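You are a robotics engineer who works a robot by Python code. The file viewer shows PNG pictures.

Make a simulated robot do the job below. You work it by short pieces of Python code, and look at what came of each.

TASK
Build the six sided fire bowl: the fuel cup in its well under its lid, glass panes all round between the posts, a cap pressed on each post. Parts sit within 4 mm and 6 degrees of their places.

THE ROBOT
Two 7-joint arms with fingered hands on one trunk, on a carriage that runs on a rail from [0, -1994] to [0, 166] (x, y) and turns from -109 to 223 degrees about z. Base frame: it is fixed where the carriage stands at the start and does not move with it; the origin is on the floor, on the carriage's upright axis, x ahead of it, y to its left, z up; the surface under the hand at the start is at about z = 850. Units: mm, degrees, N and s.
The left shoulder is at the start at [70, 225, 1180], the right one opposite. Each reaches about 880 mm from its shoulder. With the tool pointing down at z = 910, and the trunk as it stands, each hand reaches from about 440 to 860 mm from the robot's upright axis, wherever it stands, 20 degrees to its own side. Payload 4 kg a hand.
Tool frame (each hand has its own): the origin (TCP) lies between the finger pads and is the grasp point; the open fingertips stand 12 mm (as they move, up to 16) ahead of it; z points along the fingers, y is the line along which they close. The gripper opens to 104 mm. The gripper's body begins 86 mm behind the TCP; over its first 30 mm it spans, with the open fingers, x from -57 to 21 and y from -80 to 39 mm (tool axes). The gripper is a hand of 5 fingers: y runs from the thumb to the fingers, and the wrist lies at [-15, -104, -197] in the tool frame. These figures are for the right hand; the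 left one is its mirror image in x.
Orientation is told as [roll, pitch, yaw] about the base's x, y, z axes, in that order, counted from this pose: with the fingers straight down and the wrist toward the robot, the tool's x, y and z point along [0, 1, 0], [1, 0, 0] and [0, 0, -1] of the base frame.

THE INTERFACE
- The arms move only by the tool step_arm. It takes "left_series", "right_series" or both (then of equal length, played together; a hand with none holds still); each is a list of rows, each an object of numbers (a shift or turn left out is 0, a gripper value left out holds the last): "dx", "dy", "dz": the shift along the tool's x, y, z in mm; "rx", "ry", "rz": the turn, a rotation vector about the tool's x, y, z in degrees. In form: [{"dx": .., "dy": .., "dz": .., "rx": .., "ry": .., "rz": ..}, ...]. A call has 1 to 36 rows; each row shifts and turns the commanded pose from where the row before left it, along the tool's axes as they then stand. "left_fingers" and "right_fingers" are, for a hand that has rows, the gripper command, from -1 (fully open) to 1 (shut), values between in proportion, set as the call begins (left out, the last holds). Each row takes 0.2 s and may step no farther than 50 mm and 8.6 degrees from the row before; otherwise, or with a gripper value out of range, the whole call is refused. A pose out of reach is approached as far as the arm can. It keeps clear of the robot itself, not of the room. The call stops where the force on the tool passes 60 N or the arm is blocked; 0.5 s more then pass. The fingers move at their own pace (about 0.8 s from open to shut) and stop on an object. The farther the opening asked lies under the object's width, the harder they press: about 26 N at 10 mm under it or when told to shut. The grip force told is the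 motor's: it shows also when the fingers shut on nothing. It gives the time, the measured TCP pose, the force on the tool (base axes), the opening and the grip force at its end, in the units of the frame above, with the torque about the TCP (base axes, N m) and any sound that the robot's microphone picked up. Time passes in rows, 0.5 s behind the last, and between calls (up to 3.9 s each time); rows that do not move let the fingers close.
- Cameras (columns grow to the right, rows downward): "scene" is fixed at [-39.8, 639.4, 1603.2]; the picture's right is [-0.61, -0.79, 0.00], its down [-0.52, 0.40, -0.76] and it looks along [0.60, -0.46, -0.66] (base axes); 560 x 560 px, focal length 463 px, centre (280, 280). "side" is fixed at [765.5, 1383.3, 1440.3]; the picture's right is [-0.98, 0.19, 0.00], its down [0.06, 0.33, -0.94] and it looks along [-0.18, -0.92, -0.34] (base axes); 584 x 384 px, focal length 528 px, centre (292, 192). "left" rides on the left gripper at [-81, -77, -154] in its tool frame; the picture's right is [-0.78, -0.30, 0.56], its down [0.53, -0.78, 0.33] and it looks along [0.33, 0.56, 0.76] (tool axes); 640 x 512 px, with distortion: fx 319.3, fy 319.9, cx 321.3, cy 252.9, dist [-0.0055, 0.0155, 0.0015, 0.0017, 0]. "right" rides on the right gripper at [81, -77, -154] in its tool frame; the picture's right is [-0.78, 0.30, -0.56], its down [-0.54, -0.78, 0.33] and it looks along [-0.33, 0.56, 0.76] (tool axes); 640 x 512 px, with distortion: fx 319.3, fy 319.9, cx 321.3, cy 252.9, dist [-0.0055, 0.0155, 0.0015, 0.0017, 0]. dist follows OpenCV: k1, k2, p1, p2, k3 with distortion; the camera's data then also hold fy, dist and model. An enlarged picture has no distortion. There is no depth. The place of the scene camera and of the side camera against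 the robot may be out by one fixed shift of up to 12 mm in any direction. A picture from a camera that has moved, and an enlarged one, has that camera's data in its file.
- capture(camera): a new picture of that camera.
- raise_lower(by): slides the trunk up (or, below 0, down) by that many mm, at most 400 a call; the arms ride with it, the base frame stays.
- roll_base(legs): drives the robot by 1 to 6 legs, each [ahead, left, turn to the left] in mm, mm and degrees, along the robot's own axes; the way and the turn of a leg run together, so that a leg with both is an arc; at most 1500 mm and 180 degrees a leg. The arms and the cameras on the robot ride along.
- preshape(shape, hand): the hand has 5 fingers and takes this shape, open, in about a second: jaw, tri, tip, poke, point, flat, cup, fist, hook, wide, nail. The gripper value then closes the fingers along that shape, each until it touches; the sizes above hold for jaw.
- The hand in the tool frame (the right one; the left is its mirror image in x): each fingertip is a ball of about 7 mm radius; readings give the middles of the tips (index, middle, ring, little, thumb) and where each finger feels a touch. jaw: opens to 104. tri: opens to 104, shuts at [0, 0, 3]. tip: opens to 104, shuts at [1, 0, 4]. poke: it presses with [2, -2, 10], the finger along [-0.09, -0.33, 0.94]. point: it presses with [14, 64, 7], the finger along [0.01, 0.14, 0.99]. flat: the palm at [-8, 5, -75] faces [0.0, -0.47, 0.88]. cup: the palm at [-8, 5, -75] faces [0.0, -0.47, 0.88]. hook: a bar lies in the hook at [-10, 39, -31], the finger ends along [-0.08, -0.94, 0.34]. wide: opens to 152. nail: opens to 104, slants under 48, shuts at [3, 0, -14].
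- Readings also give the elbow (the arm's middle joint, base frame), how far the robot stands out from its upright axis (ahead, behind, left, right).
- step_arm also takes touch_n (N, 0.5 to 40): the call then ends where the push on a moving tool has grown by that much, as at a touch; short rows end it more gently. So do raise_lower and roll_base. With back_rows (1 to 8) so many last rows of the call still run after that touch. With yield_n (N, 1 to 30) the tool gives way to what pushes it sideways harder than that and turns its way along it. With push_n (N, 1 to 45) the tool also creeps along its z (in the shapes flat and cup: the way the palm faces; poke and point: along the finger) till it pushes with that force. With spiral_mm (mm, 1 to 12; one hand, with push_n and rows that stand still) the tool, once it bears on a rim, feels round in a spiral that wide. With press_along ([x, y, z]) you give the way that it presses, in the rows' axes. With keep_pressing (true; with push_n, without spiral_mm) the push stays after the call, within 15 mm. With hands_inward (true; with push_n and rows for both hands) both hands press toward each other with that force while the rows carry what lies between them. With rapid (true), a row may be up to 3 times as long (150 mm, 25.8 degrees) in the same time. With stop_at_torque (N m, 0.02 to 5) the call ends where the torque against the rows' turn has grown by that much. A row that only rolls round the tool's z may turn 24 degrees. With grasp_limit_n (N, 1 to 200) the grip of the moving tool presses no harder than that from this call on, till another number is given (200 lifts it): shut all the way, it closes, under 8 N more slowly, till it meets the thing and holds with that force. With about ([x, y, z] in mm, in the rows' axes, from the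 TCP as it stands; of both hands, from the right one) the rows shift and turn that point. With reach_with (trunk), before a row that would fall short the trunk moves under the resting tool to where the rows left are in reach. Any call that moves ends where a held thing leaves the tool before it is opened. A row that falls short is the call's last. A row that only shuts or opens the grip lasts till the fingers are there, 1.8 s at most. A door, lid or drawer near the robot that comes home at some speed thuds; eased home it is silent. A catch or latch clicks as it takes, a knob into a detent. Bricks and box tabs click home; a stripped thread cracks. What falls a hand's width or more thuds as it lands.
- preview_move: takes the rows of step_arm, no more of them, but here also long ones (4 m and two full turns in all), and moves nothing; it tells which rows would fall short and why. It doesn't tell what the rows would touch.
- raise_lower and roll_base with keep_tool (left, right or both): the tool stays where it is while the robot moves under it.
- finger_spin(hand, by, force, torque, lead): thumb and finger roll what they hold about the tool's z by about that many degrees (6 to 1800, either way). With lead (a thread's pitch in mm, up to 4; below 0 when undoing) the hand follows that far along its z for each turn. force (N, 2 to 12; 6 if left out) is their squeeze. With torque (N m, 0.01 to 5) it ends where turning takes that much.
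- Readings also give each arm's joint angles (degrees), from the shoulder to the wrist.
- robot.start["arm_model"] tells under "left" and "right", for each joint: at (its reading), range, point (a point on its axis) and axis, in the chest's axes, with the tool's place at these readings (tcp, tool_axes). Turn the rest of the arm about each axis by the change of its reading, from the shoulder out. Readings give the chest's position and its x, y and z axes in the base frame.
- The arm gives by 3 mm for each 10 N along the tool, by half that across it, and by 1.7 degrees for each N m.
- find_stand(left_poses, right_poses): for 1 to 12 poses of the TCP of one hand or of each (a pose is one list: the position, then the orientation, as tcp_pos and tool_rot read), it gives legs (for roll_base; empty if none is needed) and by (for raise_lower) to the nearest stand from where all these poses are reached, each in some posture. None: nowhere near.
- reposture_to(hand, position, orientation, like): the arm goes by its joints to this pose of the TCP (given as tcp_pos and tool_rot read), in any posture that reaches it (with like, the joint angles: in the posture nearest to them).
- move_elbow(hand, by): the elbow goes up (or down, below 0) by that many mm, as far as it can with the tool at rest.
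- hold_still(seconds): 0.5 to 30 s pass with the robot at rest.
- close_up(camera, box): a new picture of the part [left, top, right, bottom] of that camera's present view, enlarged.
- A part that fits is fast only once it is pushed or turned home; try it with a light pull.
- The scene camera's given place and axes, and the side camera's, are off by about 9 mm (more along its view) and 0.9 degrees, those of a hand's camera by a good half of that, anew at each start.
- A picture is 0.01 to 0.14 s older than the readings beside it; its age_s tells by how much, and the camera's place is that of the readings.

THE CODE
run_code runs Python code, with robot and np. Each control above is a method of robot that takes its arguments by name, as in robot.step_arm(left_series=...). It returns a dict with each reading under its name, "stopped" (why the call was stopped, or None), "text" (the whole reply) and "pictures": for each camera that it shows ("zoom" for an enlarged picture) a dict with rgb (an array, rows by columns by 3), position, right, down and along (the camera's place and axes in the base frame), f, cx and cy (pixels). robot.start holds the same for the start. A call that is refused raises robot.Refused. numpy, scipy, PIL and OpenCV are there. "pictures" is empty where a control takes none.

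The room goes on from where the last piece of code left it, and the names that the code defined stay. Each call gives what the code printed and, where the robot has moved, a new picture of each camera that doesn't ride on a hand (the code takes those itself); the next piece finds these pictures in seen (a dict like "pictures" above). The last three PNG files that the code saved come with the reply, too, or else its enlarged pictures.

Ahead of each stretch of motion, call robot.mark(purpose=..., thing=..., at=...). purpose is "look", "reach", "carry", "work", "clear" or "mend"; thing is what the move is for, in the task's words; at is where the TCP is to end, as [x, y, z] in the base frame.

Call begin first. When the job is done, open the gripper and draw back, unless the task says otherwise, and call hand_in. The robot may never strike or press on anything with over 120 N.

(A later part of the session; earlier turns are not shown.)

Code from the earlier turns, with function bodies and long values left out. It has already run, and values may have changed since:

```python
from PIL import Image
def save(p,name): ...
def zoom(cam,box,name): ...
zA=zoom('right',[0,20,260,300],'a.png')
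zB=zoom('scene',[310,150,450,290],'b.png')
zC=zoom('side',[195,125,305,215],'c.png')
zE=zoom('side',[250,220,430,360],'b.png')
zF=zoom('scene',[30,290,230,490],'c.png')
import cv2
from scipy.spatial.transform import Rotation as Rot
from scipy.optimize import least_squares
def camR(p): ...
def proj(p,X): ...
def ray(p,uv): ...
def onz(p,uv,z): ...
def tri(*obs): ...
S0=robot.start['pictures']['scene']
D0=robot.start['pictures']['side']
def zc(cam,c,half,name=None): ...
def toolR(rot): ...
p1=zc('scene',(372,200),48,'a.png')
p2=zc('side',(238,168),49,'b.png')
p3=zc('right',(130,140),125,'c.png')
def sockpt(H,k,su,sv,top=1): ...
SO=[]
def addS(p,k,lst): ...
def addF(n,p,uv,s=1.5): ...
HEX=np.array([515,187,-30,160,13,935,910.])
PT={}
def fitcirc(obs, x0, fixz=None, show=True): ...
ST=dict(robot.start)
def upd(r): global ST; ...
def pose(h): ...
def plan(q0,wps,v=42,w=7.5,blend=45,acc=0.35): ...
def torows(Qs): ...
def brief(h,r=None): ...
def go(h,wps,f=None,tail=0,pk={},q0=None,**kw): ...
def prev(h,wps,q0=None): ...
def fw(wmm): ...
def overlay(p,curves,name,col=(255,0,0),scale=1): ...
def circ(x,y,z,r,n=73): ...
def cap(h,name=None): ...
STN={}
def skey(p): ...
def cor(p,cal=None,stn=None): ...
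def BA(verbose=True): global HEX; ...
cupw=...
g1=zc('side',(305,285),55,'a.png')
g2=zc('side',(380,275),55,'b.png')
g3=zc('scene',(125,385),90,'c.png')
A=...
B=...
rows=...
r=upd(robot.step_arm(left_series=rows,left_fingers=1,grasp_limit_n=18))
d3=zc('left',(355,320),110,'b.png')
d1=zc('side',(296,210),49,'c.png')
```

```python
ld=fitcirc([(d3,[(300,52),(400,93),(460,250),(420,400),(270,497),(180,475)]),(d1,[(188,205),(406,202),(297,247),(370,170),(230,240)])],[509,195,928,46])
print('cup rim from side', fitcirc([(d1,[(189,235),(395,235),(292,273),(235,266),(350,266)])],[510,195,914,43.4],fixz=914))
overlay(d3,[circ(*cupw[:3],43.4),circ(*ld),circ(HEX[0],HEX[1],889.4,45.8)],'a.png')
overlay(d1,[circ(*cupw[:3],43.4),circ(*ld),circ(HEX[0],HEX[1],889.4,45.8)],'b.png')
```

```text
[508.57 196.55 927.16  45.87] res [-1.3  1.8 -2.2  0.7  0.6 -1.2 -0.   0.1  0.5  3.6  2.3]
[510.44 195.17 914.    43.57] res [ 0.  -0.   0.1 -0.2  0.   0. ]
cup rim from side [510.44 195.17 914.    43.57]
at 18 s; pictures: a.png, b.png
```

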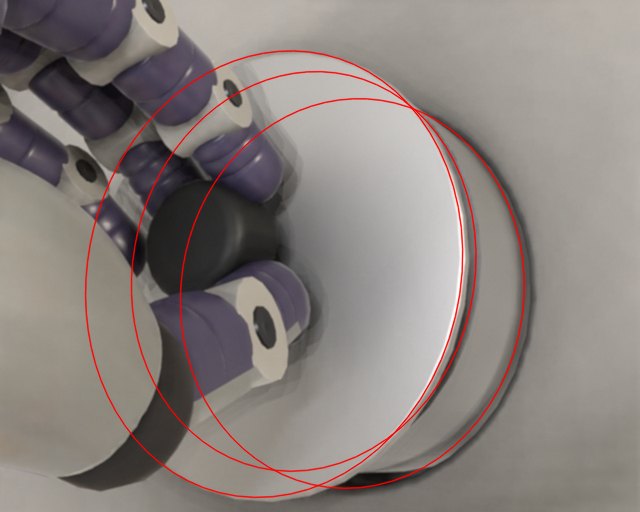

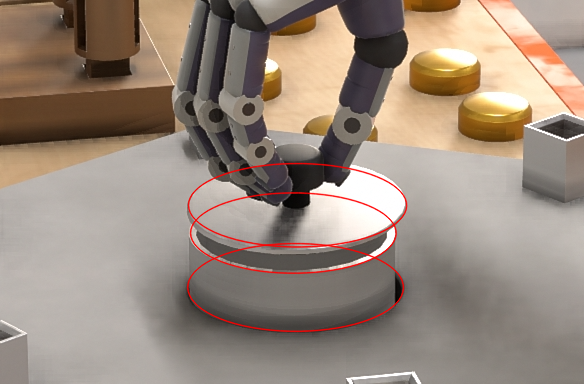

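```python
robot.mark(purpose='carry',thing='lid',at=[510,191.3,933])
q=pose('left')
r=go('left',[[q[0]+1.4,q[1]-0.9,q[2]-3,0,0,-9.8,5],[q[0]+1.4,q[1]-0.9,q[2]-15,0,0,-9.8,3]],touch_n=4)
d3=zc('left',(355,320),110,'b.png'); d1=zc('side',(296,210),49,'c.png')
```

```text
left t 19.3 pose [509.8 191.7 933.1  -0.1  -0.2  -9.9] F [0.2, 0.2, -1.0] T [-0.01, -0.03, -0.02] w 15.4 g 18.3 elb [238.2, 467.9, 1013.1] J [41.1, 47.9, -41.0, 124.8, 41.2, -87.0, 43.8] stop stopped in row 5 (left hand): the force on the tool changed by as much as was asked; the commanded pose now lies on the row's line, as far along as the tool got
   | left_touch: [[-3.3, 7.9, 4.0], [8.6, 12.0, 3.8], -, -, [0.5, -9.7, 2.4]]
   | left joints allow a turn about the tool's z of: [220.0, -110.0]
   | stopped in row 5 (left hand): the force on the tool changed by as much as was asked; the commanded pose now lies on the row's line, as far along as the tool got
at 19 s; pictures: scene, side, b.png, c.png
```

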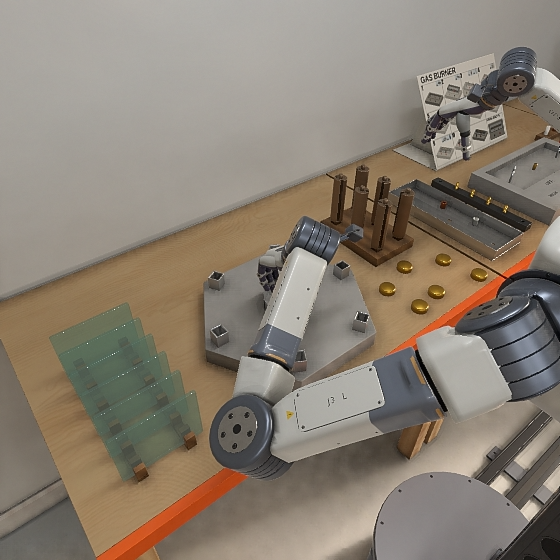

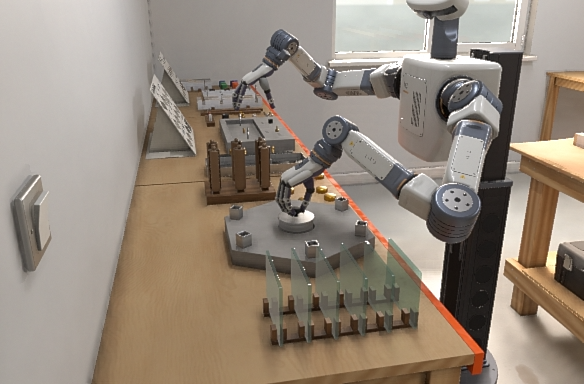

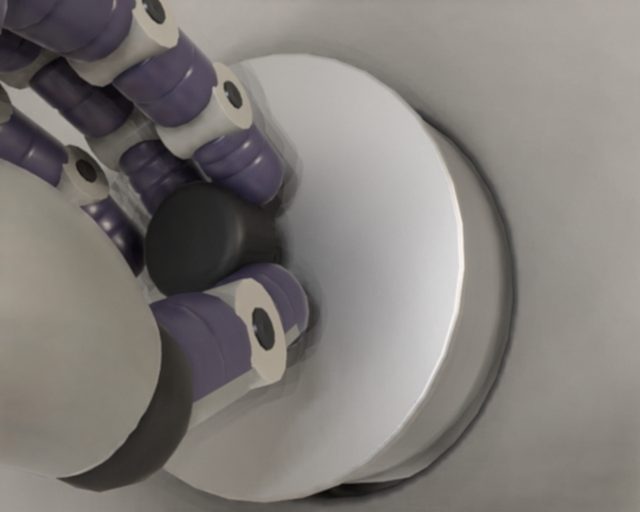

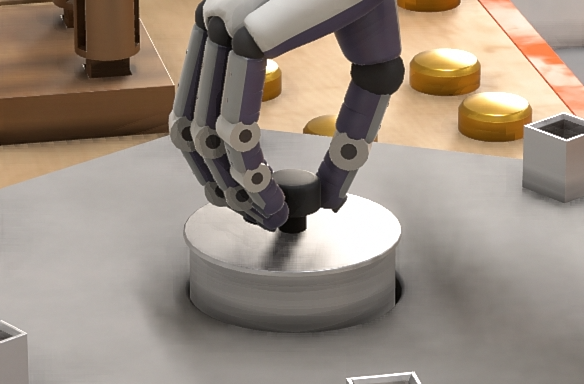

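```python
ld=fitcirc([(d3,[(300,53),(400,96),(457,250),(415,400),(270,498),(180,478)]),(d1,[(183,231),(401,229),(292,271),(365,200),(225,262)])],[509,195,916,46])
overlay(d1,[circ(cupw[0],cupw[1],915.8,46)],'b.png',scale=1.6)
```

```text
[511.18 197.2  916.55  45.83] res [-0.9  2.6 -1.5 -0.7  1.3 -0.5 -0.4  0.9 -0.5 -1.9 -0.7]
at 19 s; pictures: b.png
```

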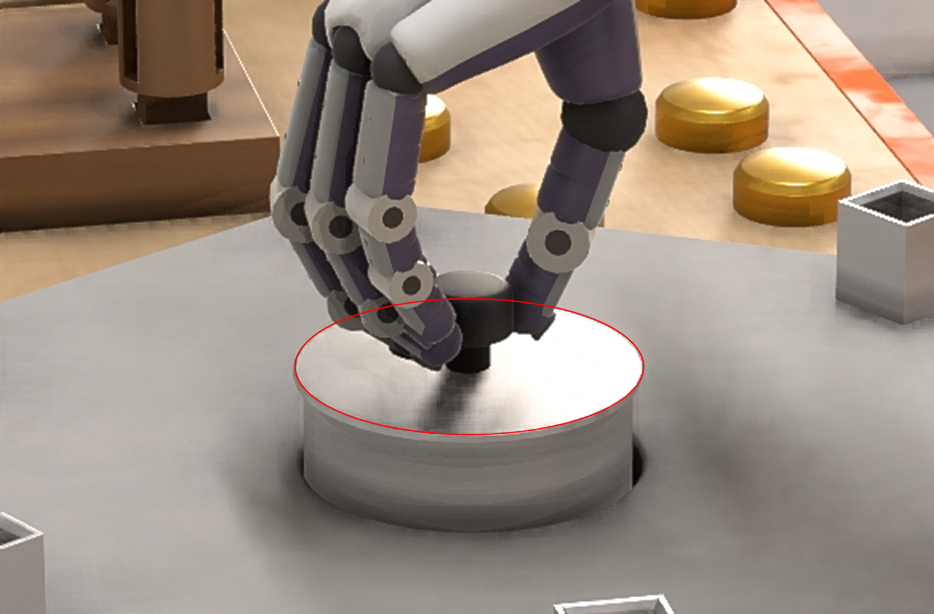

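```python
ZT=1011.
sl={'P1':[(p3,(298,62)),(p3,(340,24))],'P3':[(p3,(168,213)),(p3,(222,178))],'P4':[(p3,(390,349)),(p3,(460,390))],'P2':[(p3,(524,195)),(p3,(582,232))],'P6':[(zA,(192,395)),(zA,(252,427))],'P5':[(p1,(325,290)),(p1,(363,314))]}
for n in sorted(sl):
    an=[];rr=[]
    for p,uv in sl[n]:
        d=onz(cor(p),uv,ZT)[:2]-PT[n][:2]; an.append(np.degrees(np.arctan2(d[1],d[0]))); rr.append(np.linalg.norm(d))
    b=np.degrees(np.angle(np.exp(1j*np.radians(an)).sum())); print(n,PT[n],np.round(an),np.round(rr),'bisector',round(b))
print('top',fitcirc([(p3,[(94,168),(140,130),(130,220),(243,195),(215,233)]),(p1,[(181,226),(223,243)]),(p2,[(265,75),(333,75),(298,86)])],[615,-124,1011,16]))
print('body bottom',fitcirc([(p3,[(185,429),(140,414),(225,413)]),(p1,[(185,488),(155,474),(220,478)]),(p2,[(305,322),(280,319),(335,316)])],[615,-124,885,16]))
print('rack top corner',tri((cor(zB),(268,438)),(cor(zC),(403,286))), 'tenon',tri((cor(p1),(185,504)),(cor(p2),(332,337))),onz(cor(p2),(288,339),875),onz(cor(p2),(332,337),875))
AM=robot.start['arm_model']
def FK(h,J):
    m=AM[h]; R=np.eye(3); t=np.zeros(3); pts=[]
    for a,p,j,j0 in zip(m['axis'],m['point'],J,m['at']):
        a=np.array(a);p=np.array(p); pts.append(R@p+t); Ri=Rot.from_rotvec(a/np.linalg.norm(a)*np.radians(j-j0)).as_matrix()
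        t=t+R@(p-Ri@p); R=R@Ri
    return R@np.array(m['tcp'])+t, R@np.array(m['tool_axes']).T, np.array(pts)
print(FK('left',ST['left_joint angles'])[0]+[0,0,1180],FK('left',ST['left_joint angles'])[2][3]+[0,0,1180])
```

```text
P1 [ 690.86 -123.83 1019.98] [151.  29.] [12. 17.] bisector 90
P2 [ 690.65 -203.56 1020.21] [ 72. -56.] [13. 13.] bisector 8
P3 [ 615.36 -123.68 1020.4 ] [-146.  -33.] [11. 13.] bisector -89
P4 [ 615.49 -203.74 1020.28] [ 120. -113.] [13. 12.] bisector -177
P5 [ 540.37 -124.34 1019.97] [ 30. 145.] [12. 13.] bisector 88
P6 [ 540.49 -204.3  1020.15] [ 63. -57.] [14. 12.] bisector 3
[ 615.88 -124.05 1009.95   16.82] res [-2.1  1.6  0.9 -1.2  0.4  0.8  0.3  0.4  1.6 -0. ]
top [ 615.88 -124.05 1009.95   16.82]
[ 615.79 -124.19  885.05   15.94] res [-1.5 -0.4  0.3  1.1 -0.3  1.6 -0.9  0.4 -0. ]
body bottom [ 615.79 -124.19  885.05   15.94]
rack top corner (array([510.69, -94.69, 874.61]), [0.6, 0.6]) tenon (array([ 604.65, -114.33,  874.56]), [0.4, 0.4]) [ 627.01 -113.96  875.  ] [ 604.69 -112.22  875.  ]
[508.85 191.51 933.39] [ 237.59  468.44 1010.83]
at 19 s; pictures: none, as the robot has not moved
```

```python
def IK(h,q,base=(0,0,0,1180),seed=None,ez=-70):
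    m=AM[h]; Rb=Rot.from_euler('z',base[2],degrees=True).as_matrix(); P=Rb.T@(np.array(q[:3])-[base[0],base[1],base[3]]); R=Rb.T@toolR(q[3:6])
    lo,hi=np.array(m['range']).T; s=np.array(seed if seed is not None else m['at'],float)
    def res(J):
        p,r,pts=FK(h,J); mg=np.maximum(0,15-np.minimum(J-lo,hi-J))
        return np.r_[p-P,np.degrees(Rot.from_matrix(r@R.T).as_rotvec())*3,0.01*(pts[3][2]-ez),0.05*mg,0.002*(J-s)]
    r=least_squares(res,np.clip(s,lo+1,hi-1),bounds=(lo,hi),max_nfev=40); pts=FK(h,r.x)[2]
    return r.x,np.linalg.norm(r.fun[:6]),Rb@pts[3]+[base[0],base[1],base[3]]
def sock(k): 
    t=np.radians(HEX[2]+60*k); return HEX[:2]+HEX[3]*np.array([np.cos(t),np.sin(t)])
def side(k): return (sock(k)+sock(k+1))/2
RT={'P3':[615,-124,990,0,0,35],'k2':[*sock(2),1030,0,0,35],'P4':[615,-204,990,0,0,0],'k1':[*sock(1),1030,0,0,30],'k1up':[*sock(1),1090,0,0,30],'P1':[690,-124,990,0,0,-25],'k0':[*sock(0),1030,0,0,35],'P2':[690,-204,990,0,0,30],'k3':[*sock(3),1030,0,0,0],'k4':[*sock(4),1030,0,0,30],'k5':[*sock(5),1030,0,0,10],'cap':[334,-269,862,0,0,0],'cap2':[352,-65,862,0,0,10]}
LT={'g1':[629,550,950,0,0,0],'g6':[378,550,950,0,0,0],'g6up':[378,550,1180,0,0,0]}
for k,y in enumerate([0,60,-60,0,60,-60]):
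    LT['s%d'%k]=[*side(k),1020,0,0,y]; LT['s%dup'%k]=[*side(k),1160,0,0,y]
for base in [(0,120,0,1180)]:
    for h,T in (('right',RT),('left',LT)):
        for n,q in T.items():
            J,e,el=IK(h,q,base); print(h,n,J.round(),round(e,1),el.round())
```

```text
right P3 [ 101.   56. -103.   96.  -90.   48. -172.] 6.0 [ 273. -376. 1214.]
right k2 [  85.  -11.  -76.   78. -127.   80. -128.] 0.1 [ 399.  -21. 1156.]
right P4 [  65.   59.  -55.  100. -122.   74. -144.] 0.0 [ 248. -386. 1110.]
right k1 [  80.   -8.  -62.   59. -133.   76. -151.] 0.0 [ 401.  -42. 1132.]
right k1up [  90.   -8.  -66.   56. -123.   77. -150.] 0.1 [ 405.  -41. 1186.]
right P1 [  74.   36.  -63.   84. -139.   89. -117.] 0.0 [ 347. -290. 1110.]
right k0 [  77.   19.  -62.   81. -120.   76. -160.] 0.0 [ 392. -197. 1118.]
right P2 [ 103.   52. -110.   81.  -90.   43. -172.] 30.1 [ 287. -363. 1225.]
right k3 [  89.  -11.  -81.  109. -124.  115.  -71.] 0.1 [ 400.  -21. 1175.]
right k4 [  77.   26.  -67.  139. -122.  101. -109.] 0.0 [ 377. -237. 1115.]
right k5 [  74.   37.  -63.  122. -127.   97. -118.] 0.0 [ 345. -293. 1110.]
right cap [  92.  111. -121.  139. -141.   43. -132.] 0.1 [ -36. -428. 1165.]
right cap2 [  56.   66.  -86.  144. -151.   73. -106.] 19.8 [ 199. -409. 1096.]
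left g1 [ 48.  58. -34.  87.  58. -71.  15.] 0.0 [ 221.  627. 1065.]
left g6 [ 83. 110. -92. 133.  68. -49.  31.] 0.0 [ -25.  672. 1191.]
left g6up [  11.   80.   39.  121.   89. -105.   26.] 0.0 [  93.  682. 1139.]
left s0 [ 76.  23. -63.  89.  44. -90.  54.] 0.0 [ 381.  463. 1110.]
left s0up [  82.   12.  -43.   81.   38. -107.   41.] 0.0 [ 404.  405. 1147.]
left s1 [  91.   34.  -85.   99.   59. -115.  116.] 0.0 [ 363.  518. 1185.]
left s1up [ 114.   31.  -94.   91.   76. -115.  110.] 0.0 [ 345.  504. 1303.]
left s2 [ 57.  66. -44. 125.  92. -73.  -6.] 0.0 [ 204.  650. 1109.]
left s2up [  69.   50.  -26.  117.   98. -101.    3.] 0.0 [ 287.  599. 1117.]
left s3 [  86.   31.  -76.  144.   62. -112.  103.] 3.8 [ 370.  506. 1162.]
left s3up [ 104.   30.  -62.  134.   87. -115.   98.] 0.0 [ 361.  501. 1264.]
left s4 [ 105.   -3.  -97.   97.   90. -115.  156.] 0.0 [ 398.  305. 1264.]
left s4up [ 126.   -3.  -96.   89.  106. -115.  144.] 0.0 [ 344.  308. 1379.]
left s5 [ 76.  18. -64.  87.  72. -74.   4.] 0.0 [ 392.  432. 1109.]
left s5up [ 82.   7. -43.  79.  68. -95.   1.] 0.2 [ 408.  371. 1147.]
at 19 s; pictures: none, as the robot has not moved
```

```python
import time
def rodr(a,t):
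    K=np.array([[0,-a[2],a[1]],[a[2],0,-a[0]],[-a[1],a[0],0]]); return np.eye(3)+np.sin(t)*K+(1-np.cos(t))*K@K
AX={h:np.array(AM[h]['axis'])/np.linalg.norm(AM[h]['axis'],axis=1)[:,None] for h in AM}
def FKJ(h,J):
    m=AM[h]; R=np.eye(3); t=np.zeros(3); pts=[]; ax=[]
    for a,p,j,j0 in zip(AX[h],m['point'],J,m['at']):
        p=np.array(p); pts.append(R@p+t); ax.append(R@a); Ri=rodr(a,np.radians(j-j0)); t=t+R@(p-Ri@p); R=R@Ri
    P=R@np.array(m['tcp'])+t; pts=np.array(pts); ax=np.array(ax)
    return P,R@np.array(m['tool_axes']).T,pts,np.vstack([np.cross(ax,P-pts).T/300,ax.T])
def IK2(h,q,base,seed=None,j3=-42):
    m=AM[h]; Rb=rodr([0,0,1],np.radians(base[2])); P=Rb.T@(np.array(q[:3])-[base[0],base[1],base[3]]); R=Rb.T@toolR(q[3:6])
    J=np.array(seed if seed is not None else m['at'],float)
    for it in range(40):
        p,r,pts,Jc=FKJ(h,J); e=np.r_[(P-p)/300,cv2.Rodrigues(R@r.T)[0].ravel(),np.radians(j3-J[2])]
        if np.abs(e).max()<2e-3: break
        A=np.vstack([Jc,np.eye(7)[2]]); d=np.linalg.solve(A.T@A+1e-3*np.eye(7),A.T@e); d*=min(1,0.35/np.abs(d).max()); J+=np.degrees(d)
    lo,hi=np.array(m['range']).T; mg=np.minimum(J-lo,hi-J); mg[3]=min(J[3]-25,144-J[3]+5)
    return J,(mg.min() if np.abs(e).max()<5e-3 else -99),Rb@pts[3]+[base[0],base[1],base[3]]
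pairs=[('P3',2,0),('P4',1,30),('P1',0,60),('P2',3,-30),('P5',5,0),('P6',4,30)]
t0=time.time()
for base in [(0,100,0,1330),(0,60,15,1330),(0,0,25,1330),(0,100,0,1400),(0,40,20,1400)]:
    out=[]
    for n,k,dl in pairs:
        best=max((min(IK2('right',[*PT[n][:2],990,0,0,y],base)[1],IK2('right',[*sock(k),1030,0,0,y+dl],base)[1],IK2('right',[*sock(k),1080,0,0,y+dl],base)[1]),y) for y in range(-50,41,10))
        out.append((n,round(best[0]),best[1]))
    cp=[round(max(IK2('right',[x,y,862,0,0,w],base)[1] for w in(-30,0,20))) for x,y in[(334,-269),(352,-65),(464,-146)]]
    ls=[round(min(IK2('left',[*side(k),z,0,0,y],base)[1] for z in(1020,1165))) for k,y in enumerate([0,60,-60,0,60,-60])]
    lg=[round(min(IK2('left',[x,550,z,0,0,0],base)[1] for z in(950,1100))) for x in(378,629)]
    print(base,out,cp,ls,lg)
print(time.time()-t0)
```

```text
(0, 100, 0, 1330) [('P3', -20, 40), ('P4', 0, 0), ('P1', -4, -30), ('P2', -78, -50), ('P5', 8, 20), ('P6', -1, 20)] [-17, -10, 13] [17, -18, 24, -25, -32, 26] [11, 49]
(0, 60, 15, 1330) [('P3', -13, 40), ('P4', 7, 10), ('P1', 6, -20), ('P2', -50, -50), ('P5', 17, 30), ('P6', 8, 30)] [-27, -24, -4] [22, -8, 30, -16, -18, 17] [32, 28]
(0, 0, 25, 1330) [('P3', -11, 40), ('P4', 8, 10), ('P1', 10, -20), ('P2', -35, -50), ('P5', 18, 40), ('P6', 10, 40)] [-30, -32, -15] [15, 1, 24, -5, -21, 11] [48, -99]
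(0, 100, 0, 1400) [('P3', -26, 40), ('P4', -3, 0), ('P1', -8, -30), ('P2', -74, -50), ('P5', 2, 20), ('P6', -7, 20)] [-15, -15, 9] [23, -11, 25, -13, -21, 31] [22, 42]
(0, 40, 20, 1400) [('P3', -15, 40), ('P4', 6, 10), ('P1', 4, -20), ('P2', -40, -50), ('P5', 15, 40), ('P6', 4, 30)] [-34, -34, -17] [16, 2, 32, -3, -22, 12] [41, -8]
1.579298734664917
at 19 s; pictures: none, as the robot has not moved
```

```python
def IK3(h,q,base,j3s=(-30,-45,-60,-75,-90,-105)):
    best=None; seed=None
    for j3 in j3s:
        J,mg,el=IK2(h,q,base,seed=seed,j3=j3); seed=J if mg>-99 else None
        if best is None or mg>best[1]: best=(J,mg,el)
    return best
for base in [(0,110,0,1180),(0,110,0,1300),(0,60,15,1300),(0,130,0,1380)]:
    out=[]
    for n,k,dl in pairs:
        best=max((min(IK3('right',[*PT[n][:2],990,0,0,y],base)[1],IK3('right',[*sock(k),1030,0,0,y+dl],base)[1],IK3('right',[*sock(k),1080,0,0,y+dl],base)[1]),y) for y in range(-50,41,10))
        out.append((n,round(best[0]),best[1]))
    cp=[round(max(IK3('right',[x,y,862,0,0,w],base)[1] for w in(-30,0,20))) for x,y in[(334,-269),(352,-65),(464,-146)]]
    ls=[round(min(IK3('left',[*side(k),z,0,0,y],base)[1] for z in(1020,1165))) for k,y in enumerate([0,60,-60,0,60,-60])]
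    lg=[round(min(IK3('left',[x,550,z,0,0,0],base)[1] for z in(950,1100))) for x in(378,629)]
    print(base,out,cp,ls,lg)
```

```text
(0, 110, 0, 1180) [('P3', 8, 20), ('P4', 16, 0), ('P1', 34, -40), ('P2', 5, 10), ('P5', 29, -10), ('P6', 20, -50)] [14, 4, 23] [42, 7, 24, 3, 8, 43] [18, 47]
(0, 110, 0, 1300) [('P3', 10, 30), ('P4', 17, 10), ('P1', 37, -40), ('P2', 2, 10), ('P5', 28, 20), ('P6', 14, -30)] [-14, -5, 17] [42, 12, 25, 4, 5, 46] [17, 55]
(0, 60, 15, 1300) [('P3', 21, 30), ('P4', 33, 10), ('P1', 35, -40), ('P2', 12, 20), ('P5', 20, -10), ('P6', 9, -30)] [-25, -5, 2] [35, 20, 39, 11, 8, 31] [32, 31]
(0, 130, 0, 1380) [('P3', 11, 20), ('P4', 18, 0), ('P1', 33, -50), ('P2', 7, 10), ('P5', 22, 30), ('P6', 13, 20)] [-6, -8, 14] [42, 14, 23, 4, 4, 41] [17, 49]
at 19 s; pictures: none, as the robot has not moved
```

```python
robot.mark(purpose='clear',thing='lid',at=[510,192,1053])
r=upd(robot.step_arm(left_series=[{'dx':0}],left_fingers=fw(50))); brief('left',r)
r=upd(robot.raise_lower(by=120)); brief('left',r)
robot.mark(purpose='reach',thing='post',at=[603,-107,1214])
r=upd(robot.roll_base(legs=[[0,60,15]])); brief('left',r); brief('right',r)
print(ST['robot x, y, heading'],ST['chest position'])
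Le=cap('left','a.png'); Ra=cap('right','b.png')
```

```text
left t 20.6 pose [509.6 191.8 933.1  -0.1  -0.1  -9.9] F [0.1, 0.7, -1.3] T [0.03, 0.0, 0.0] w 49.2 g 0.1 elb [238.2, 467.9, 1013.1] J [41.1, 47.9, -41.0, 124.8, 41.2, -87.0, 43.8] stop None
   | left_mean force: [0.16, 0.05, 0.27]
   | right_mean force: [-0.22, -0.18, -0.1]
   | left joints allow a turn about the tool's z of: [220.0, -110.0]
left t 22.6 pose [ 508.6  191.8 1051.9   -0.1   -0.1   -9.9] F [1.5, -0.1, -0.4] T [-0.02, 0.01, 0.01] w 49.2 g 0.0 elb [238.8, 465.8, 1130.2] J [40.7, 47.8, -40.9, 124.7, 40.9, -86.8, 43.7] stop None
left t 24.0 pose [ 442.1  371.3 1053.9    0.    -0.1    5.1] F [0.0, 0.3, 0.2] T [0.05, 0.01, 0.01] w 49.2 g 0.1 elb [109.5, 572.0, 1131.0] J [40.7, 47.8, -40.8, 124.7, 41.0, -86.9, 43.7] stop None
right t 24.0 pose [ 602.  -112.4 1214.7    0.1    0.    15.1] F [-0.1, 0.2, 0.1] T [0.04, -0.01, 0.0] w 103.9 g 0.0 elb [361.2, -381.6, 1248.5] J [66.2, 61.7, -39.3, 113.6, -115.1, 93.7, -141.1] stop None
[-0.7, 58.2, 14.9] [0.3, 54.7, 1301.6]
at 24 s; pictures: scene, side, a.png, b.png
```

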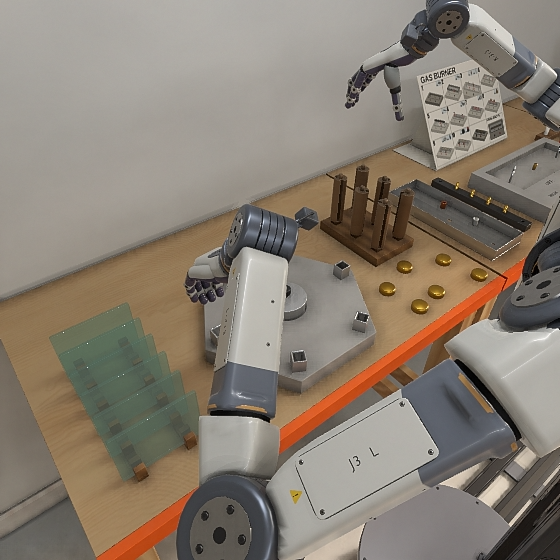

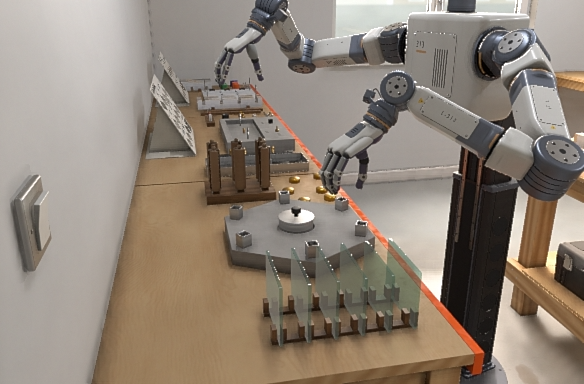

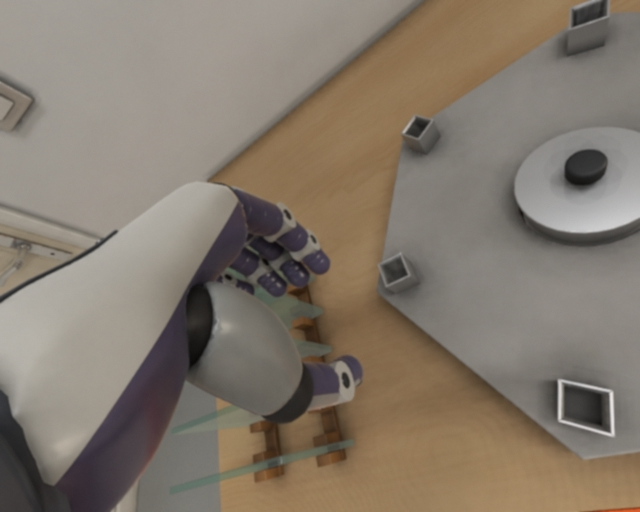

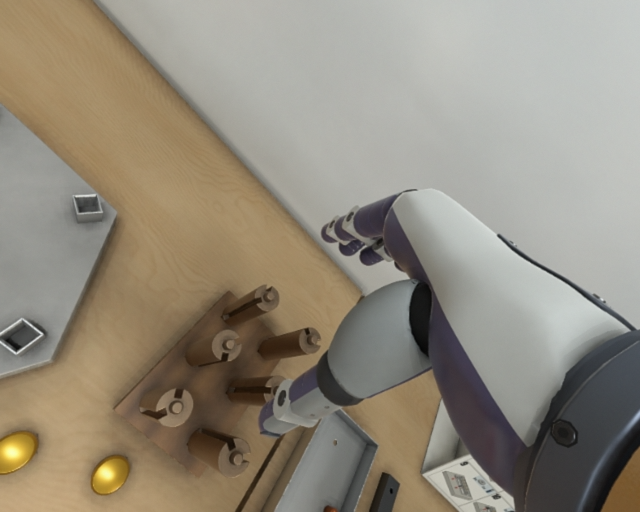

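```python
from scipy.ndimage import map_coordinates, gaussian_filter
def zat(full,X,half=None,name=None):
    cam=full['cam']; c=proj(cor(full),X)[0]; return zc(cam,c,half or {'scene':47,'side':49}.get(cam,54),name)
def gray(p,s=1.0): return gaussian_filter(np.asarray(p['rgb'],float).mean(2),s)
def samp(G,P): return map_coordinates(G,[P[...,1],P[...,0]],order=1,mode='nearest')
CS=((1,1),(1,-1),(-1,-1),(-1,1))
def findsock(p,k,rng=30):
    G=gray(p,1.2); C=proj(cor(p),[sockpt(HEX,k,a,b,1) for a,b in CS]); c0=C.mean(0); P=[];N=[]
    for i in range(4):
        a,b=C[i],C[(i+1)%4]; n=np.array([-(b-a)[1],(b-a)[0]]); n/=np.linalg.norm(n); n*=np.sign(n@(c0-a))
        P.append(a+np.linspace(.12,.88,20)[:,None]*(b-a)); N.append(n)
    P=np.array(P);N=np.array(N)[:,None,:]; best=None
    for dx in range(-rng,rng+1):
        sh=np.stack([np.full(2*rng+1,dx),np.arange(-rng,rng+1)],1)[:,None,None,:]
        g=(samp(G,P+sh+N*2)-samp(G,P+sh-N*2)).mean(2); s=np.sqrt(np.maximum(g,0)).sum(1); i=s.argmax()
        if best is None or s[i]>best[0]: best=(s[i],sh[i,0,0])
    Ls=[]
    for i in range(4):
        ts=np.arange(-4,4.01,.25); Q=P[i][:,None,:]+best[1]+ts[None,:,None]*N[i]; g=samp(G,Q+N[i]*.8)-samp(G,Q-N[i]*.8); E=Q[np.arange(20),g.argmax(1)]
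        vx,vy,x0,y0=cv2.fitLine(E.astype(np.float32),cv2.DIST_L1,0,.01,.01).ravel(); Ls.append(np.cross([x0,y0,1],[x0+vx*100,y0+vy*100,1]))
    out=np.array([(lambda h:h[:2]/h[2])(np.cross(Ls[i-1],Ls[i])) for i in range(4)]); return out,C
def tile(ims,name,cols=3,w=360):
    ims=[cv2.resize(i,(w,int(w*i.shape[0]/i.shape[1])),interpolation=cv2.INTER_AREA) for i in ims]; h=max(i.shape[0] for i in ims); rows=-(-len(ims)//cols)
    T=np.zeros((rows*h,cols*w,3),np.uint8)
    for j,i in enumerate(ims): T[j//cols*h:j//cols*h+i.shape[0],j%cols*w:j%cols*w+w]=i
    Image.fromarray(T).save(name)
ims=[];new=[]
for full,k in [(Le,0),(Le,1),(Le,2),(Le,3),(Ra,0),(Ra,5)]:
    p=zat(full,[*sock(k),915]); C,C0=findsock(p,k); new.append((p,k,C)); print(full['cam'],k,(C-C0).round(1).tolist())
    im=np.ascontiguousarray(p['rgb']).copy()
    for c in C: cv2.circle(im,tuple(int(round(v)) for v in c),3,(255,0,0),-1)
    ims.append(im)
tile(ims,'a.png')
q1=zc('right',(250,340),90,'b.png'); q2=zc('right',(195,425),80,'c.png')
for q in (q1,q2): print({n:proj(cor(q),PT[n])[0].round().tolist() for n in PT if n[0]=='P'})
```

```text
left 0 [[13.1, -10.5], [15.7, -12.9], [16.1, -15.5], [14.1, -14.3]]
left 1 [[13.3, -8.9], [14.4, -10.3], [12.2, -11.5], [11.1, -10.1]]
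left 2 [[11.8, -8.9], [11.4, -10.0], [12.6, -10.6], [13.8, -9.8]]
left 3 [[22.3, -15.2], [19.3, -14.0], [18.4, -13.9], [21.7, -15.0]]
right 0 [[14.6, 6.2], [14.4, 1.0], [15.3, 1.0], [15.0, 0.0]]
right 5 [[20.9, -7.8], [23.7, -9.4], [25.2, -8.2], [22.2, -6.7]]
{'P1': [392.0, 98.0], 'P2': [548.0, 253.0], 'P3': [247.0, 270.0], 'P4': [430.0, 439.0], 'P5': [58.0, 497.0], 'P6': [278.0, 680.0]}
{'P1': [621.0, -259.0], 'P2': [797.0, -84.0], 'P3': [457.0, -65.0], 'P4': [664.0, 125.0], 'P5': [244.0, 191.0], 'P6': [492.0, 397.0]}
at 24 s; pictures: a.png, b.png, c.png
```

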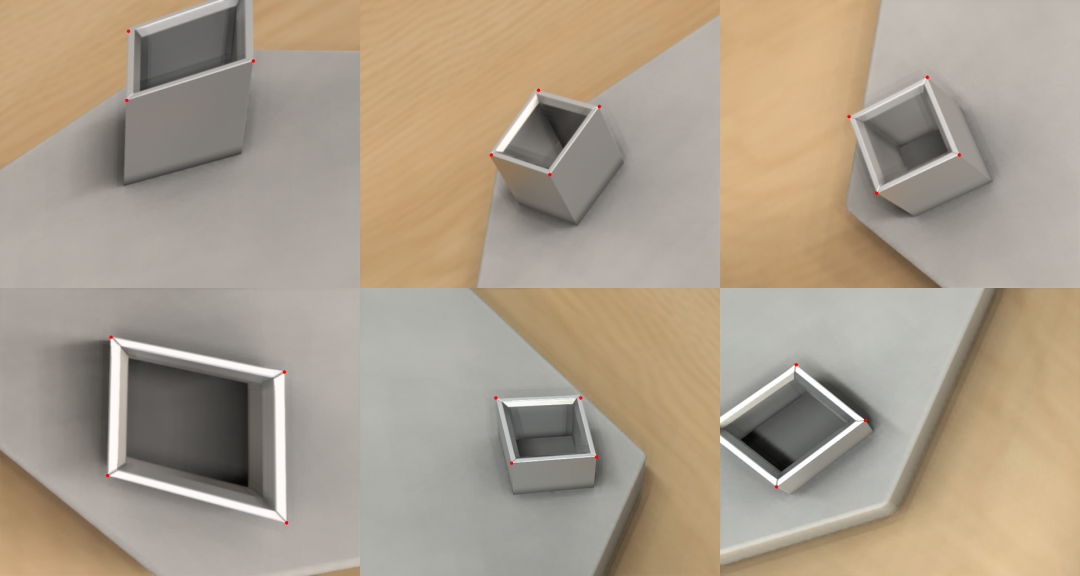

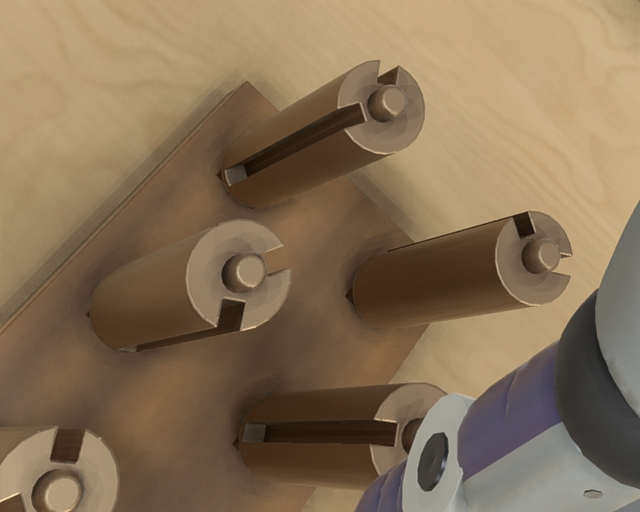

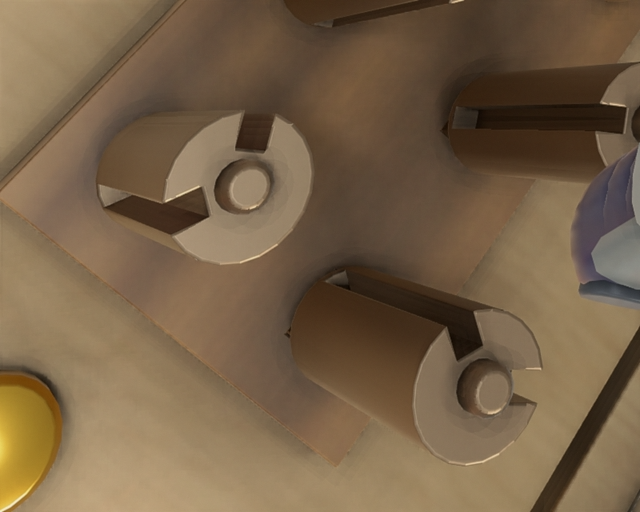

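```python
def addC(p,k,C):
    H,W=p['rgb'].shape[:2]
    for (a,b),c in zip(CS,C):
        if 0<=c[0]<W and 0<=c[1]<H: SO.append((p,k,a,b,1,np.array(c)))
for p,k,C in new: addC(p,k,C)
for n,p,uv in [('P1',q1,(390,101)),('P2',q1,(545,256)),('P3',q1,(248,271)),('P5',q2,(249,186)),('P6',q2,(492,387))]: addF(n,p,uv,2)
BA(); print({k:v.round(2).tolist() for k,v in STN.items()})
r=robot.preview_move(right_series=torows(np.array([pose('right'),[615,-124,1060,0,0,25],[615,-124,985,0,0,25],[615,-124,1050,0,0,25],[*sock(2),1075,0,0,25],[*sock(2),1020,0,0,25]])),left_series=torows(np.array([pose('left')]+[[340,680,1080,0,0,5]]*5))); print(r['text'])
```

```text
scene [-7.48 15.69  5.16 -0.32  0.48 -0.37] +- [3.35 2.76 2.13 0.15 0.19 0.09]
side [ 0.95 10.15  0.7  -0.62  0.61  0.39] +- [2.45 1.29 2.71 0.05 0.1  0.06]
left [-0.13  0.57  8.78 -0.55 -0.26 -0.42] +- [1.16 0.86 0.74 0.12 0.13 0.12]
right [ 4.58 -0.6  -1.45 -0.32  0.25 -0.5 ] +- [1.72 1.38 1.25 0.17 0.23 0.16]
HEX [509.83 195.95 -29.93 164.76  13.08 919.37 890.15] +- [0.58 0.93 0.11 0.32 0.04 0.73 0.78]
P1 [ 689.76 -122.69 1020.11]; P2 [ 689.53 -202.36 1020.36]; P3 [ 614.74 -122.55 1020.74]; P4 [ 615.15 -202.51 1020.46]; P5 [ 540.49 -123.51 1020.04]; P6 [ 540.73 -202.9  1020.22]; knob [797.18  62.52 879.35]; 
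rms [0.7, 0.43, 0.65, 0.79]
{('left', np.float64(428.1), np.float64(109.3), np.float64(1133.9)): [0.33, -0.03, 0.16, 0.01, -0.08, 0.18], ('left', np.float64(500.3), np.float64(193.8), np.float64(1305.7)): [-0.08, -0.78, -0.51, -0.11, 0.13, -0.1], ('right', np.float64(462.5), np.float64(-233.7), np.float64(1248.8)): [-0.09, -0.37, -0.24, -0.12, 0.06, -0.0], ('left', np.float64(372.7), np.float64(283.1), np.float64(1207.2)): [-0.28, 0.88, 0.26, 0.11, -0.02, 0.02], ('right', np.float64(506.6), np.float64(-52.8), np.float64(1367.4)): [0.04, 0.32, 0.31, 0.08, 0.0, 0.01]}
every row is in reach
left fingertips at the last pose, as now bent (base frame): [[373.0, 679.0, 1075.0], [372.0, 697.0, 1075.0], [371.0, 712.0, 1079.0], [371.0, 729.0, 1091.0], [307.0, 680.0, 1076.0]]
right fingertips at the last pose, as now bent (base frame): [[561.0, 394.0, 1016.0], [569.0, 379.0, 1015.0], [576.0, 363.0, 1019.0], [581.0, 349.0, 1038.0], [457.0, 339.0, 1017.0]]
at 24 s; pictures: scene, side
```

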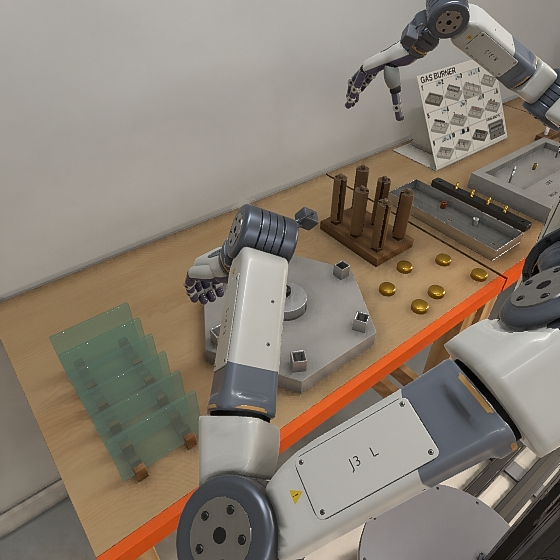

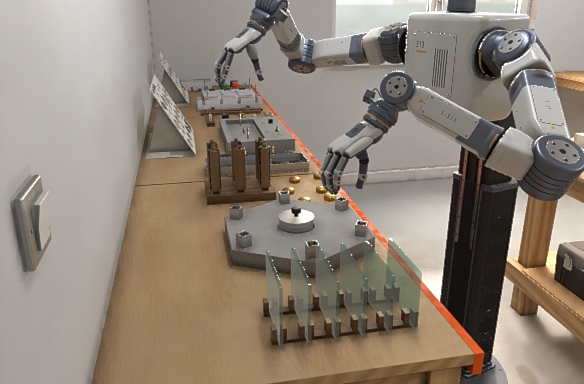

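```python
def go2(wl,wr,fl=None,fr=None,pkl={},pkr={},**kw):
    a=torows(plan(pose('left'),wl,**pkl)); b=torows(plan(pose('right'),wr,**pkr)); n=max(len(a),len(b))
    a+=[{'dx':0}]*(n-len(a)); b+=[{'dx':0}]*(n-len(b)); k=dict(left_series=a,right_series=b)
    if fl is not None: k['left_fingers']=fl
    if fr is not None: k['right_fingers']=fr
    r=upd(robot.step_arm(**k,**kw)); brief('left',r); brief('right',r); return r
def tcp_for(h,c,yaw,off):
    R=toolR([0,0,yaw]); return np.array(c[:2])-(R@np.array([off[0],off[1],0]))[:2]
g=tcp_for('right',PT['P3'],12,(-2.3,0.7)); print(g)
robot.mark(purpose='reach',thing='post',at=[g[0],g[1],993])
upd(robot.preshape(shape='tri',hand='right')); print(ST['right_fingertips'])
r=go2([[340,680,1080,0,0,5]],[[*g,1100,0,0,12],[*g,1045,0,0,12,25]],fr=fw(60),pkl=dict(acc=.3),pkr=dict(acc=.25))
print(ST['right_fingertips'])
Rb_=cap('right','a.png'); q1=zat(Rb_,PT['P3']-[0,0,10],70,'b.png'); print(proj(cor(q1),PT['P3']))
```

```text
[ 613.58 -120.44]
[[8.2, 57.8, 3.0], [-9.0, 58.8, 3.4], [-24.9, -8.2, -49.5], [-36.6, -8.9, -55.5], [0.0, -58.7, 1.6]]
left t 28.0 pose [ 338.3  681.6 1081.     0.     0.1    4.9] F [0.5, -0.4, -0.1] T [0.0, -0.03, 0.0] w 49.2 g 0.1 elb [-75.9, 622.9, 1340.8] J [18.5, 97.9, -29.3, 100.4, 98.8, -41.3, -5.3] stop None
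   | left joints allow a turn about the tool's z of: [160.0, -100.0]
   | right joints allow a turn about the tool's z of: [320.0, -20.0]
right t 28.0 pose [ 613.3 -120.7 1043.     0.     0.3   12.1] F [0.9, 0.1, 0.0] T [0.0, 0.02, 0.01] w 59.3 g 0.0 elb [316.4, -405.0, 1202.9] J [45.0, 66.3, -46.5, 113.9, -130.3, 70.7, -134.3] stop None
   | left joints allow a turn about the tool's z of: [160.0, -100.0]
   | right joints allow a turn about the tool's z of: [320.0, -20.0]
[[9.5, 37.6, 3.9], [-9.8, 37.5, 3.9], [-24.7, -7.6, -55.1], [-36.4, -8.5, -61.2], [0.2, -37.6, 2.9]]
[[354.22 244.79]]
at 28 s; pictures: scene, side, a.png, b.png
```

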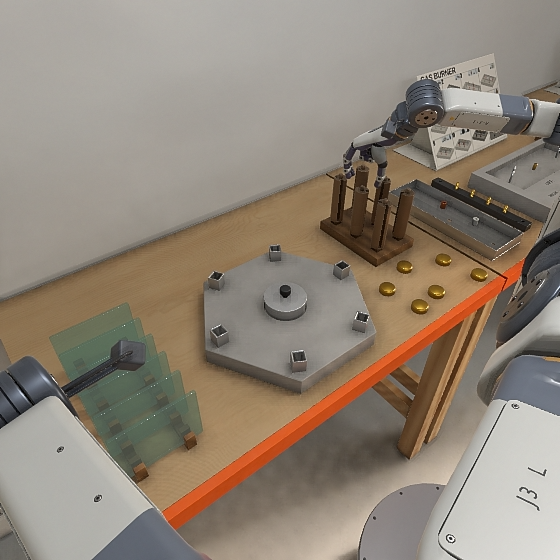

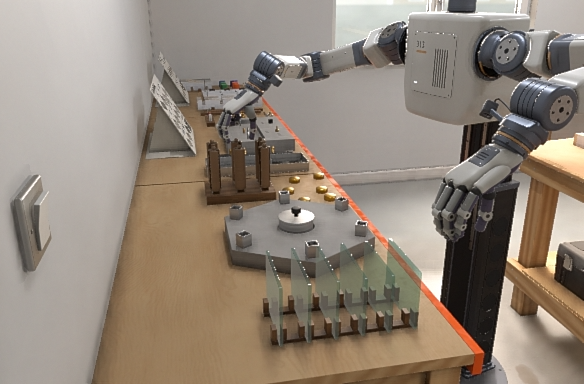

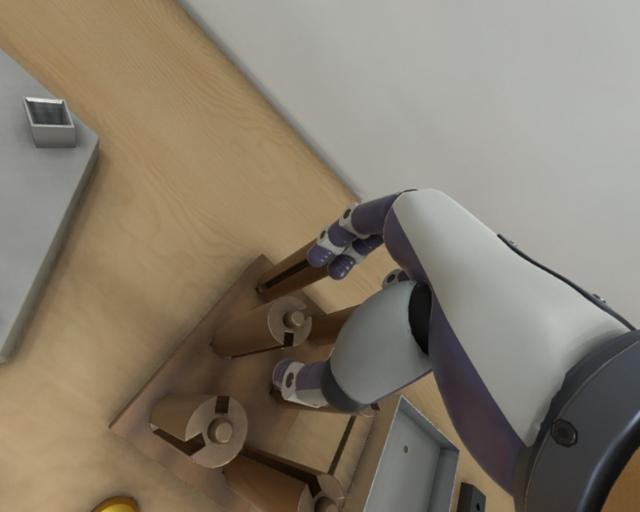

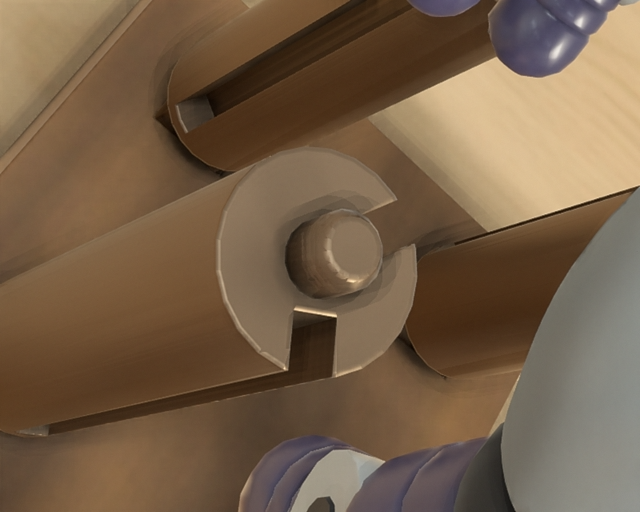

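```python
addF('P3',q1,(353,245),2.5)
c=onz(cor(q1),(353,245),1020.3); print(c)
for uv in [(285,369),(335,377),(294,308),(336,314),(397,199),(416,244),(364,213)]:
    d=onz(cor(q1),uv,1010.2)-c; print(uv,d[:2],np.linalg.norm(d[:2]).round(1),np.degrees(np.arctan2(d[1],d[0])).round())
g=tcp_for('right',c,12,(0,0.6))
robot.mark(purpose='reach',thing='post',at=[g[0],g[1],993])
r=go('right',[[*g,1025,0,0,12,15],[*g,993,0,0,12,15]],pk=dict(acc=.25))
r=upd(robot.step_arm(right_series=[{'dx':0}],right_fingers=1,grasp_limit_n=20)); brief('right',r); print(ST['right_fingertips'])
Rc=cap('right','a.png'); q1=zat(Rc,PT['P3']-[0,0,30],90,'b.png'); print(proj(cor(q1),PT['P3']))
d1=zc('side',(240,165),60,'c.png')
```

```text
[ 614.81 -122.56 1020.3 ]
(285, 369) [-16.35  -5.16] 17.1 -162.0
(335, 377) [-12.32 -12.29] 17.4 -135.0
(294, 308) [-8.6  -1.24] 8.7 -172.0
(336, 314) [-4.95 -7.2 ] 8.7 -125.0
(397, 199) [16.08 -5.49] 17.0 -19.0
(416, 244) [ 12.56 -12.13] 17.5 -44.0
(364, 213) [10.39 -2.21] 10.6 -12.0
right t 29.8 pose [ 615.2 -123.   994.    -0.1   -0.2   11.8] F [0.0, -0.2, -0.1] T [0.02, 0.02, -0.01] w 59.3 g 0.0 elb [311.7, -405.8, 1190.9] J [39.8, 65.6, -48.8, 111.6, -136.2, 64.1, -132.2] stop None
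   | right joints allow a turn about the tool's z of: [320.0, -20.0]
right t 31.9 pose [ 615.3 -123.   993.9   -0.1   -0.3   11.8] F [-0.2, 0.1, -0.7] T [0.0, 0.02, 0.0] w 25.8 g 13.5 elb [311.0, -405.8, 1192.0] J [39.7, 65.6, -48.8, 111.6, -136.2, 64.1, -132.2] stop None
   | left_mean force: [0.03, 0.02, -0.03]
   | right_mean force: [-0.02, 0.06, -0.02]
   | right_touch: [[6.6, 14.4, 4.2], [-6.4, 13.9, 4.2], -, -, [-0.6, -18.3, 2.5]]
   | right joints allow a turn about the tool's z of: [320.0, -20.0]
[[9.3, 18.0, 4.3], [-9.9, 19.1, 4.5], [-25.7, -7.2, -60.0], [-36.8, -7.1, -66.0], [0.0, -22.8, 2.4]]
[[429.66 217.54]]
at 32 s; pictures: scene, side, a.png, b.png, c.png
```

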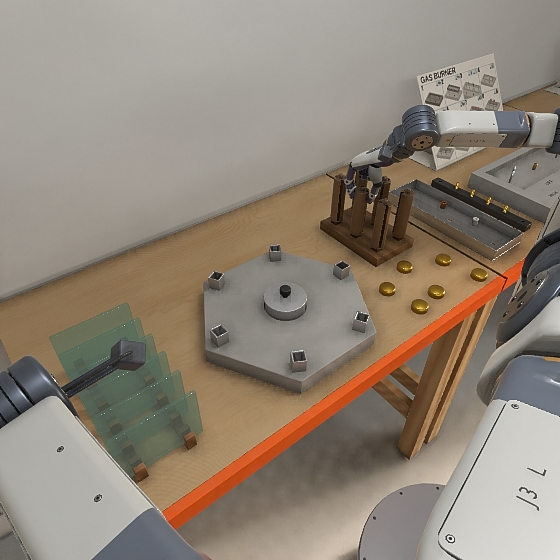

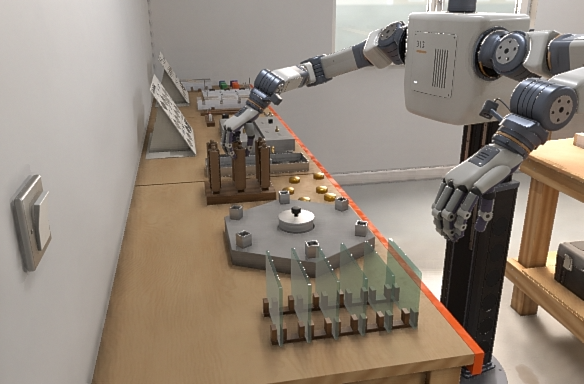

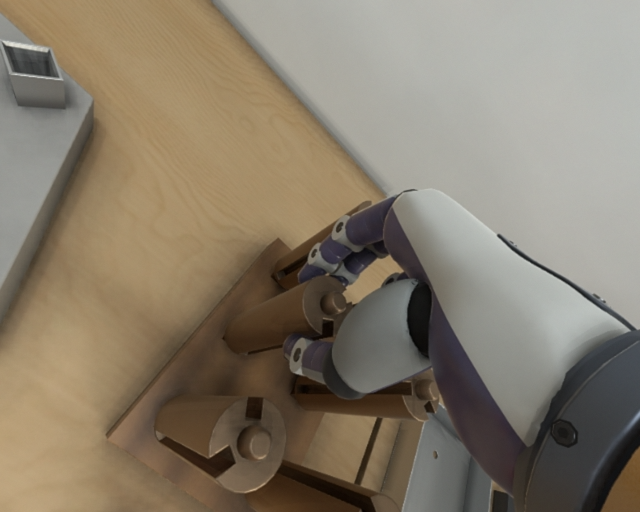

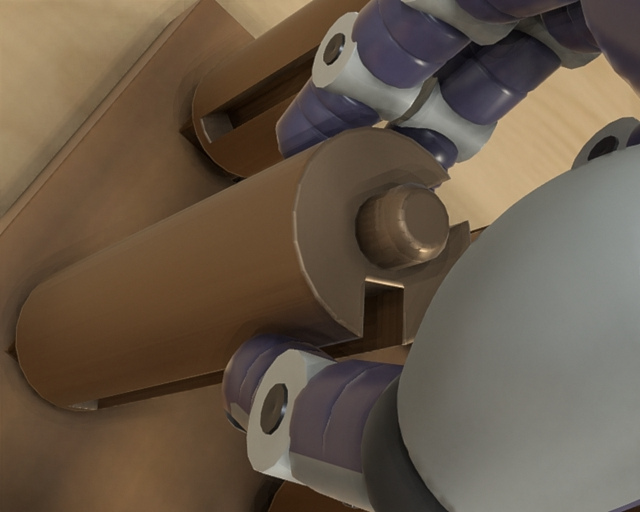

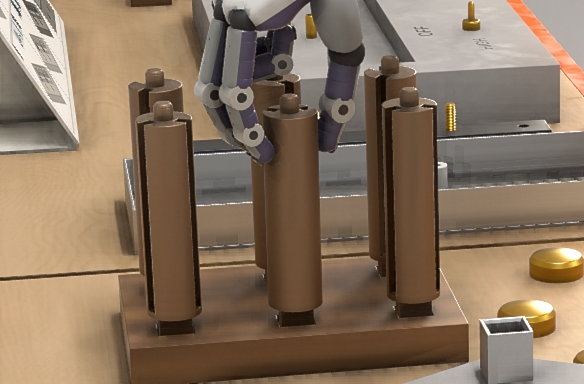

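```python
t=tcp_for('right',sock(2),12,(0,-1.4))
robot.mark(purpose='carry',thing='post',at=[t[0],t[1],1028])
q=pose('right')
r=go('right',[[q[0],q[1],1030,0,0,12,10],[q[0],q[1],1115,0,0,12,22],[*t,1115,0,0,12,36],[*t,1075,0,0,12,12]],pk=dict(acc=.2,blend=35)); print(ST['right_fingertips'])
Rd=cap('right'); K=np.r_[sock(2),919]
q1=zat(Rd,K+[0,0,50],100,'a.png'); d1=zat(D0,K+[0,0,55],60,'b.png'); d2=zat(S0,K+[0,0,55],50,'c.png')
```

```text
right t 37.3 pose [ 512.9  360.  1075.5   -0.2   -0.2   11.9] F [-0.4, 0.2, -1.3] T [0.01, 0.04, 0.01] w 24.2 g 20.3 elb [431.9, 5.4, 1280.8] J [87.4, -6.9, -91.5, 75.5, -129.4, 85.9, -92.4] stop None
   | right_touch: [[6.6, 15.7, 3.7], [-6.4, 14.1, 3.5], -, -, [-1.5, -17.0, 2.7]]
   | right joints allow a turn about the tool's z of: [40.0, -60.0]
[[9.3, 18.0, 4.3], [-10.8, 18.5, 3.9], [-24.8, -5.6, -65.3], [-36.7, -4.7, -71.5], [-1.2, -21.2, 3.1]]
at 37 s; pictures: scene, side, a.png, b.png, c.png
```

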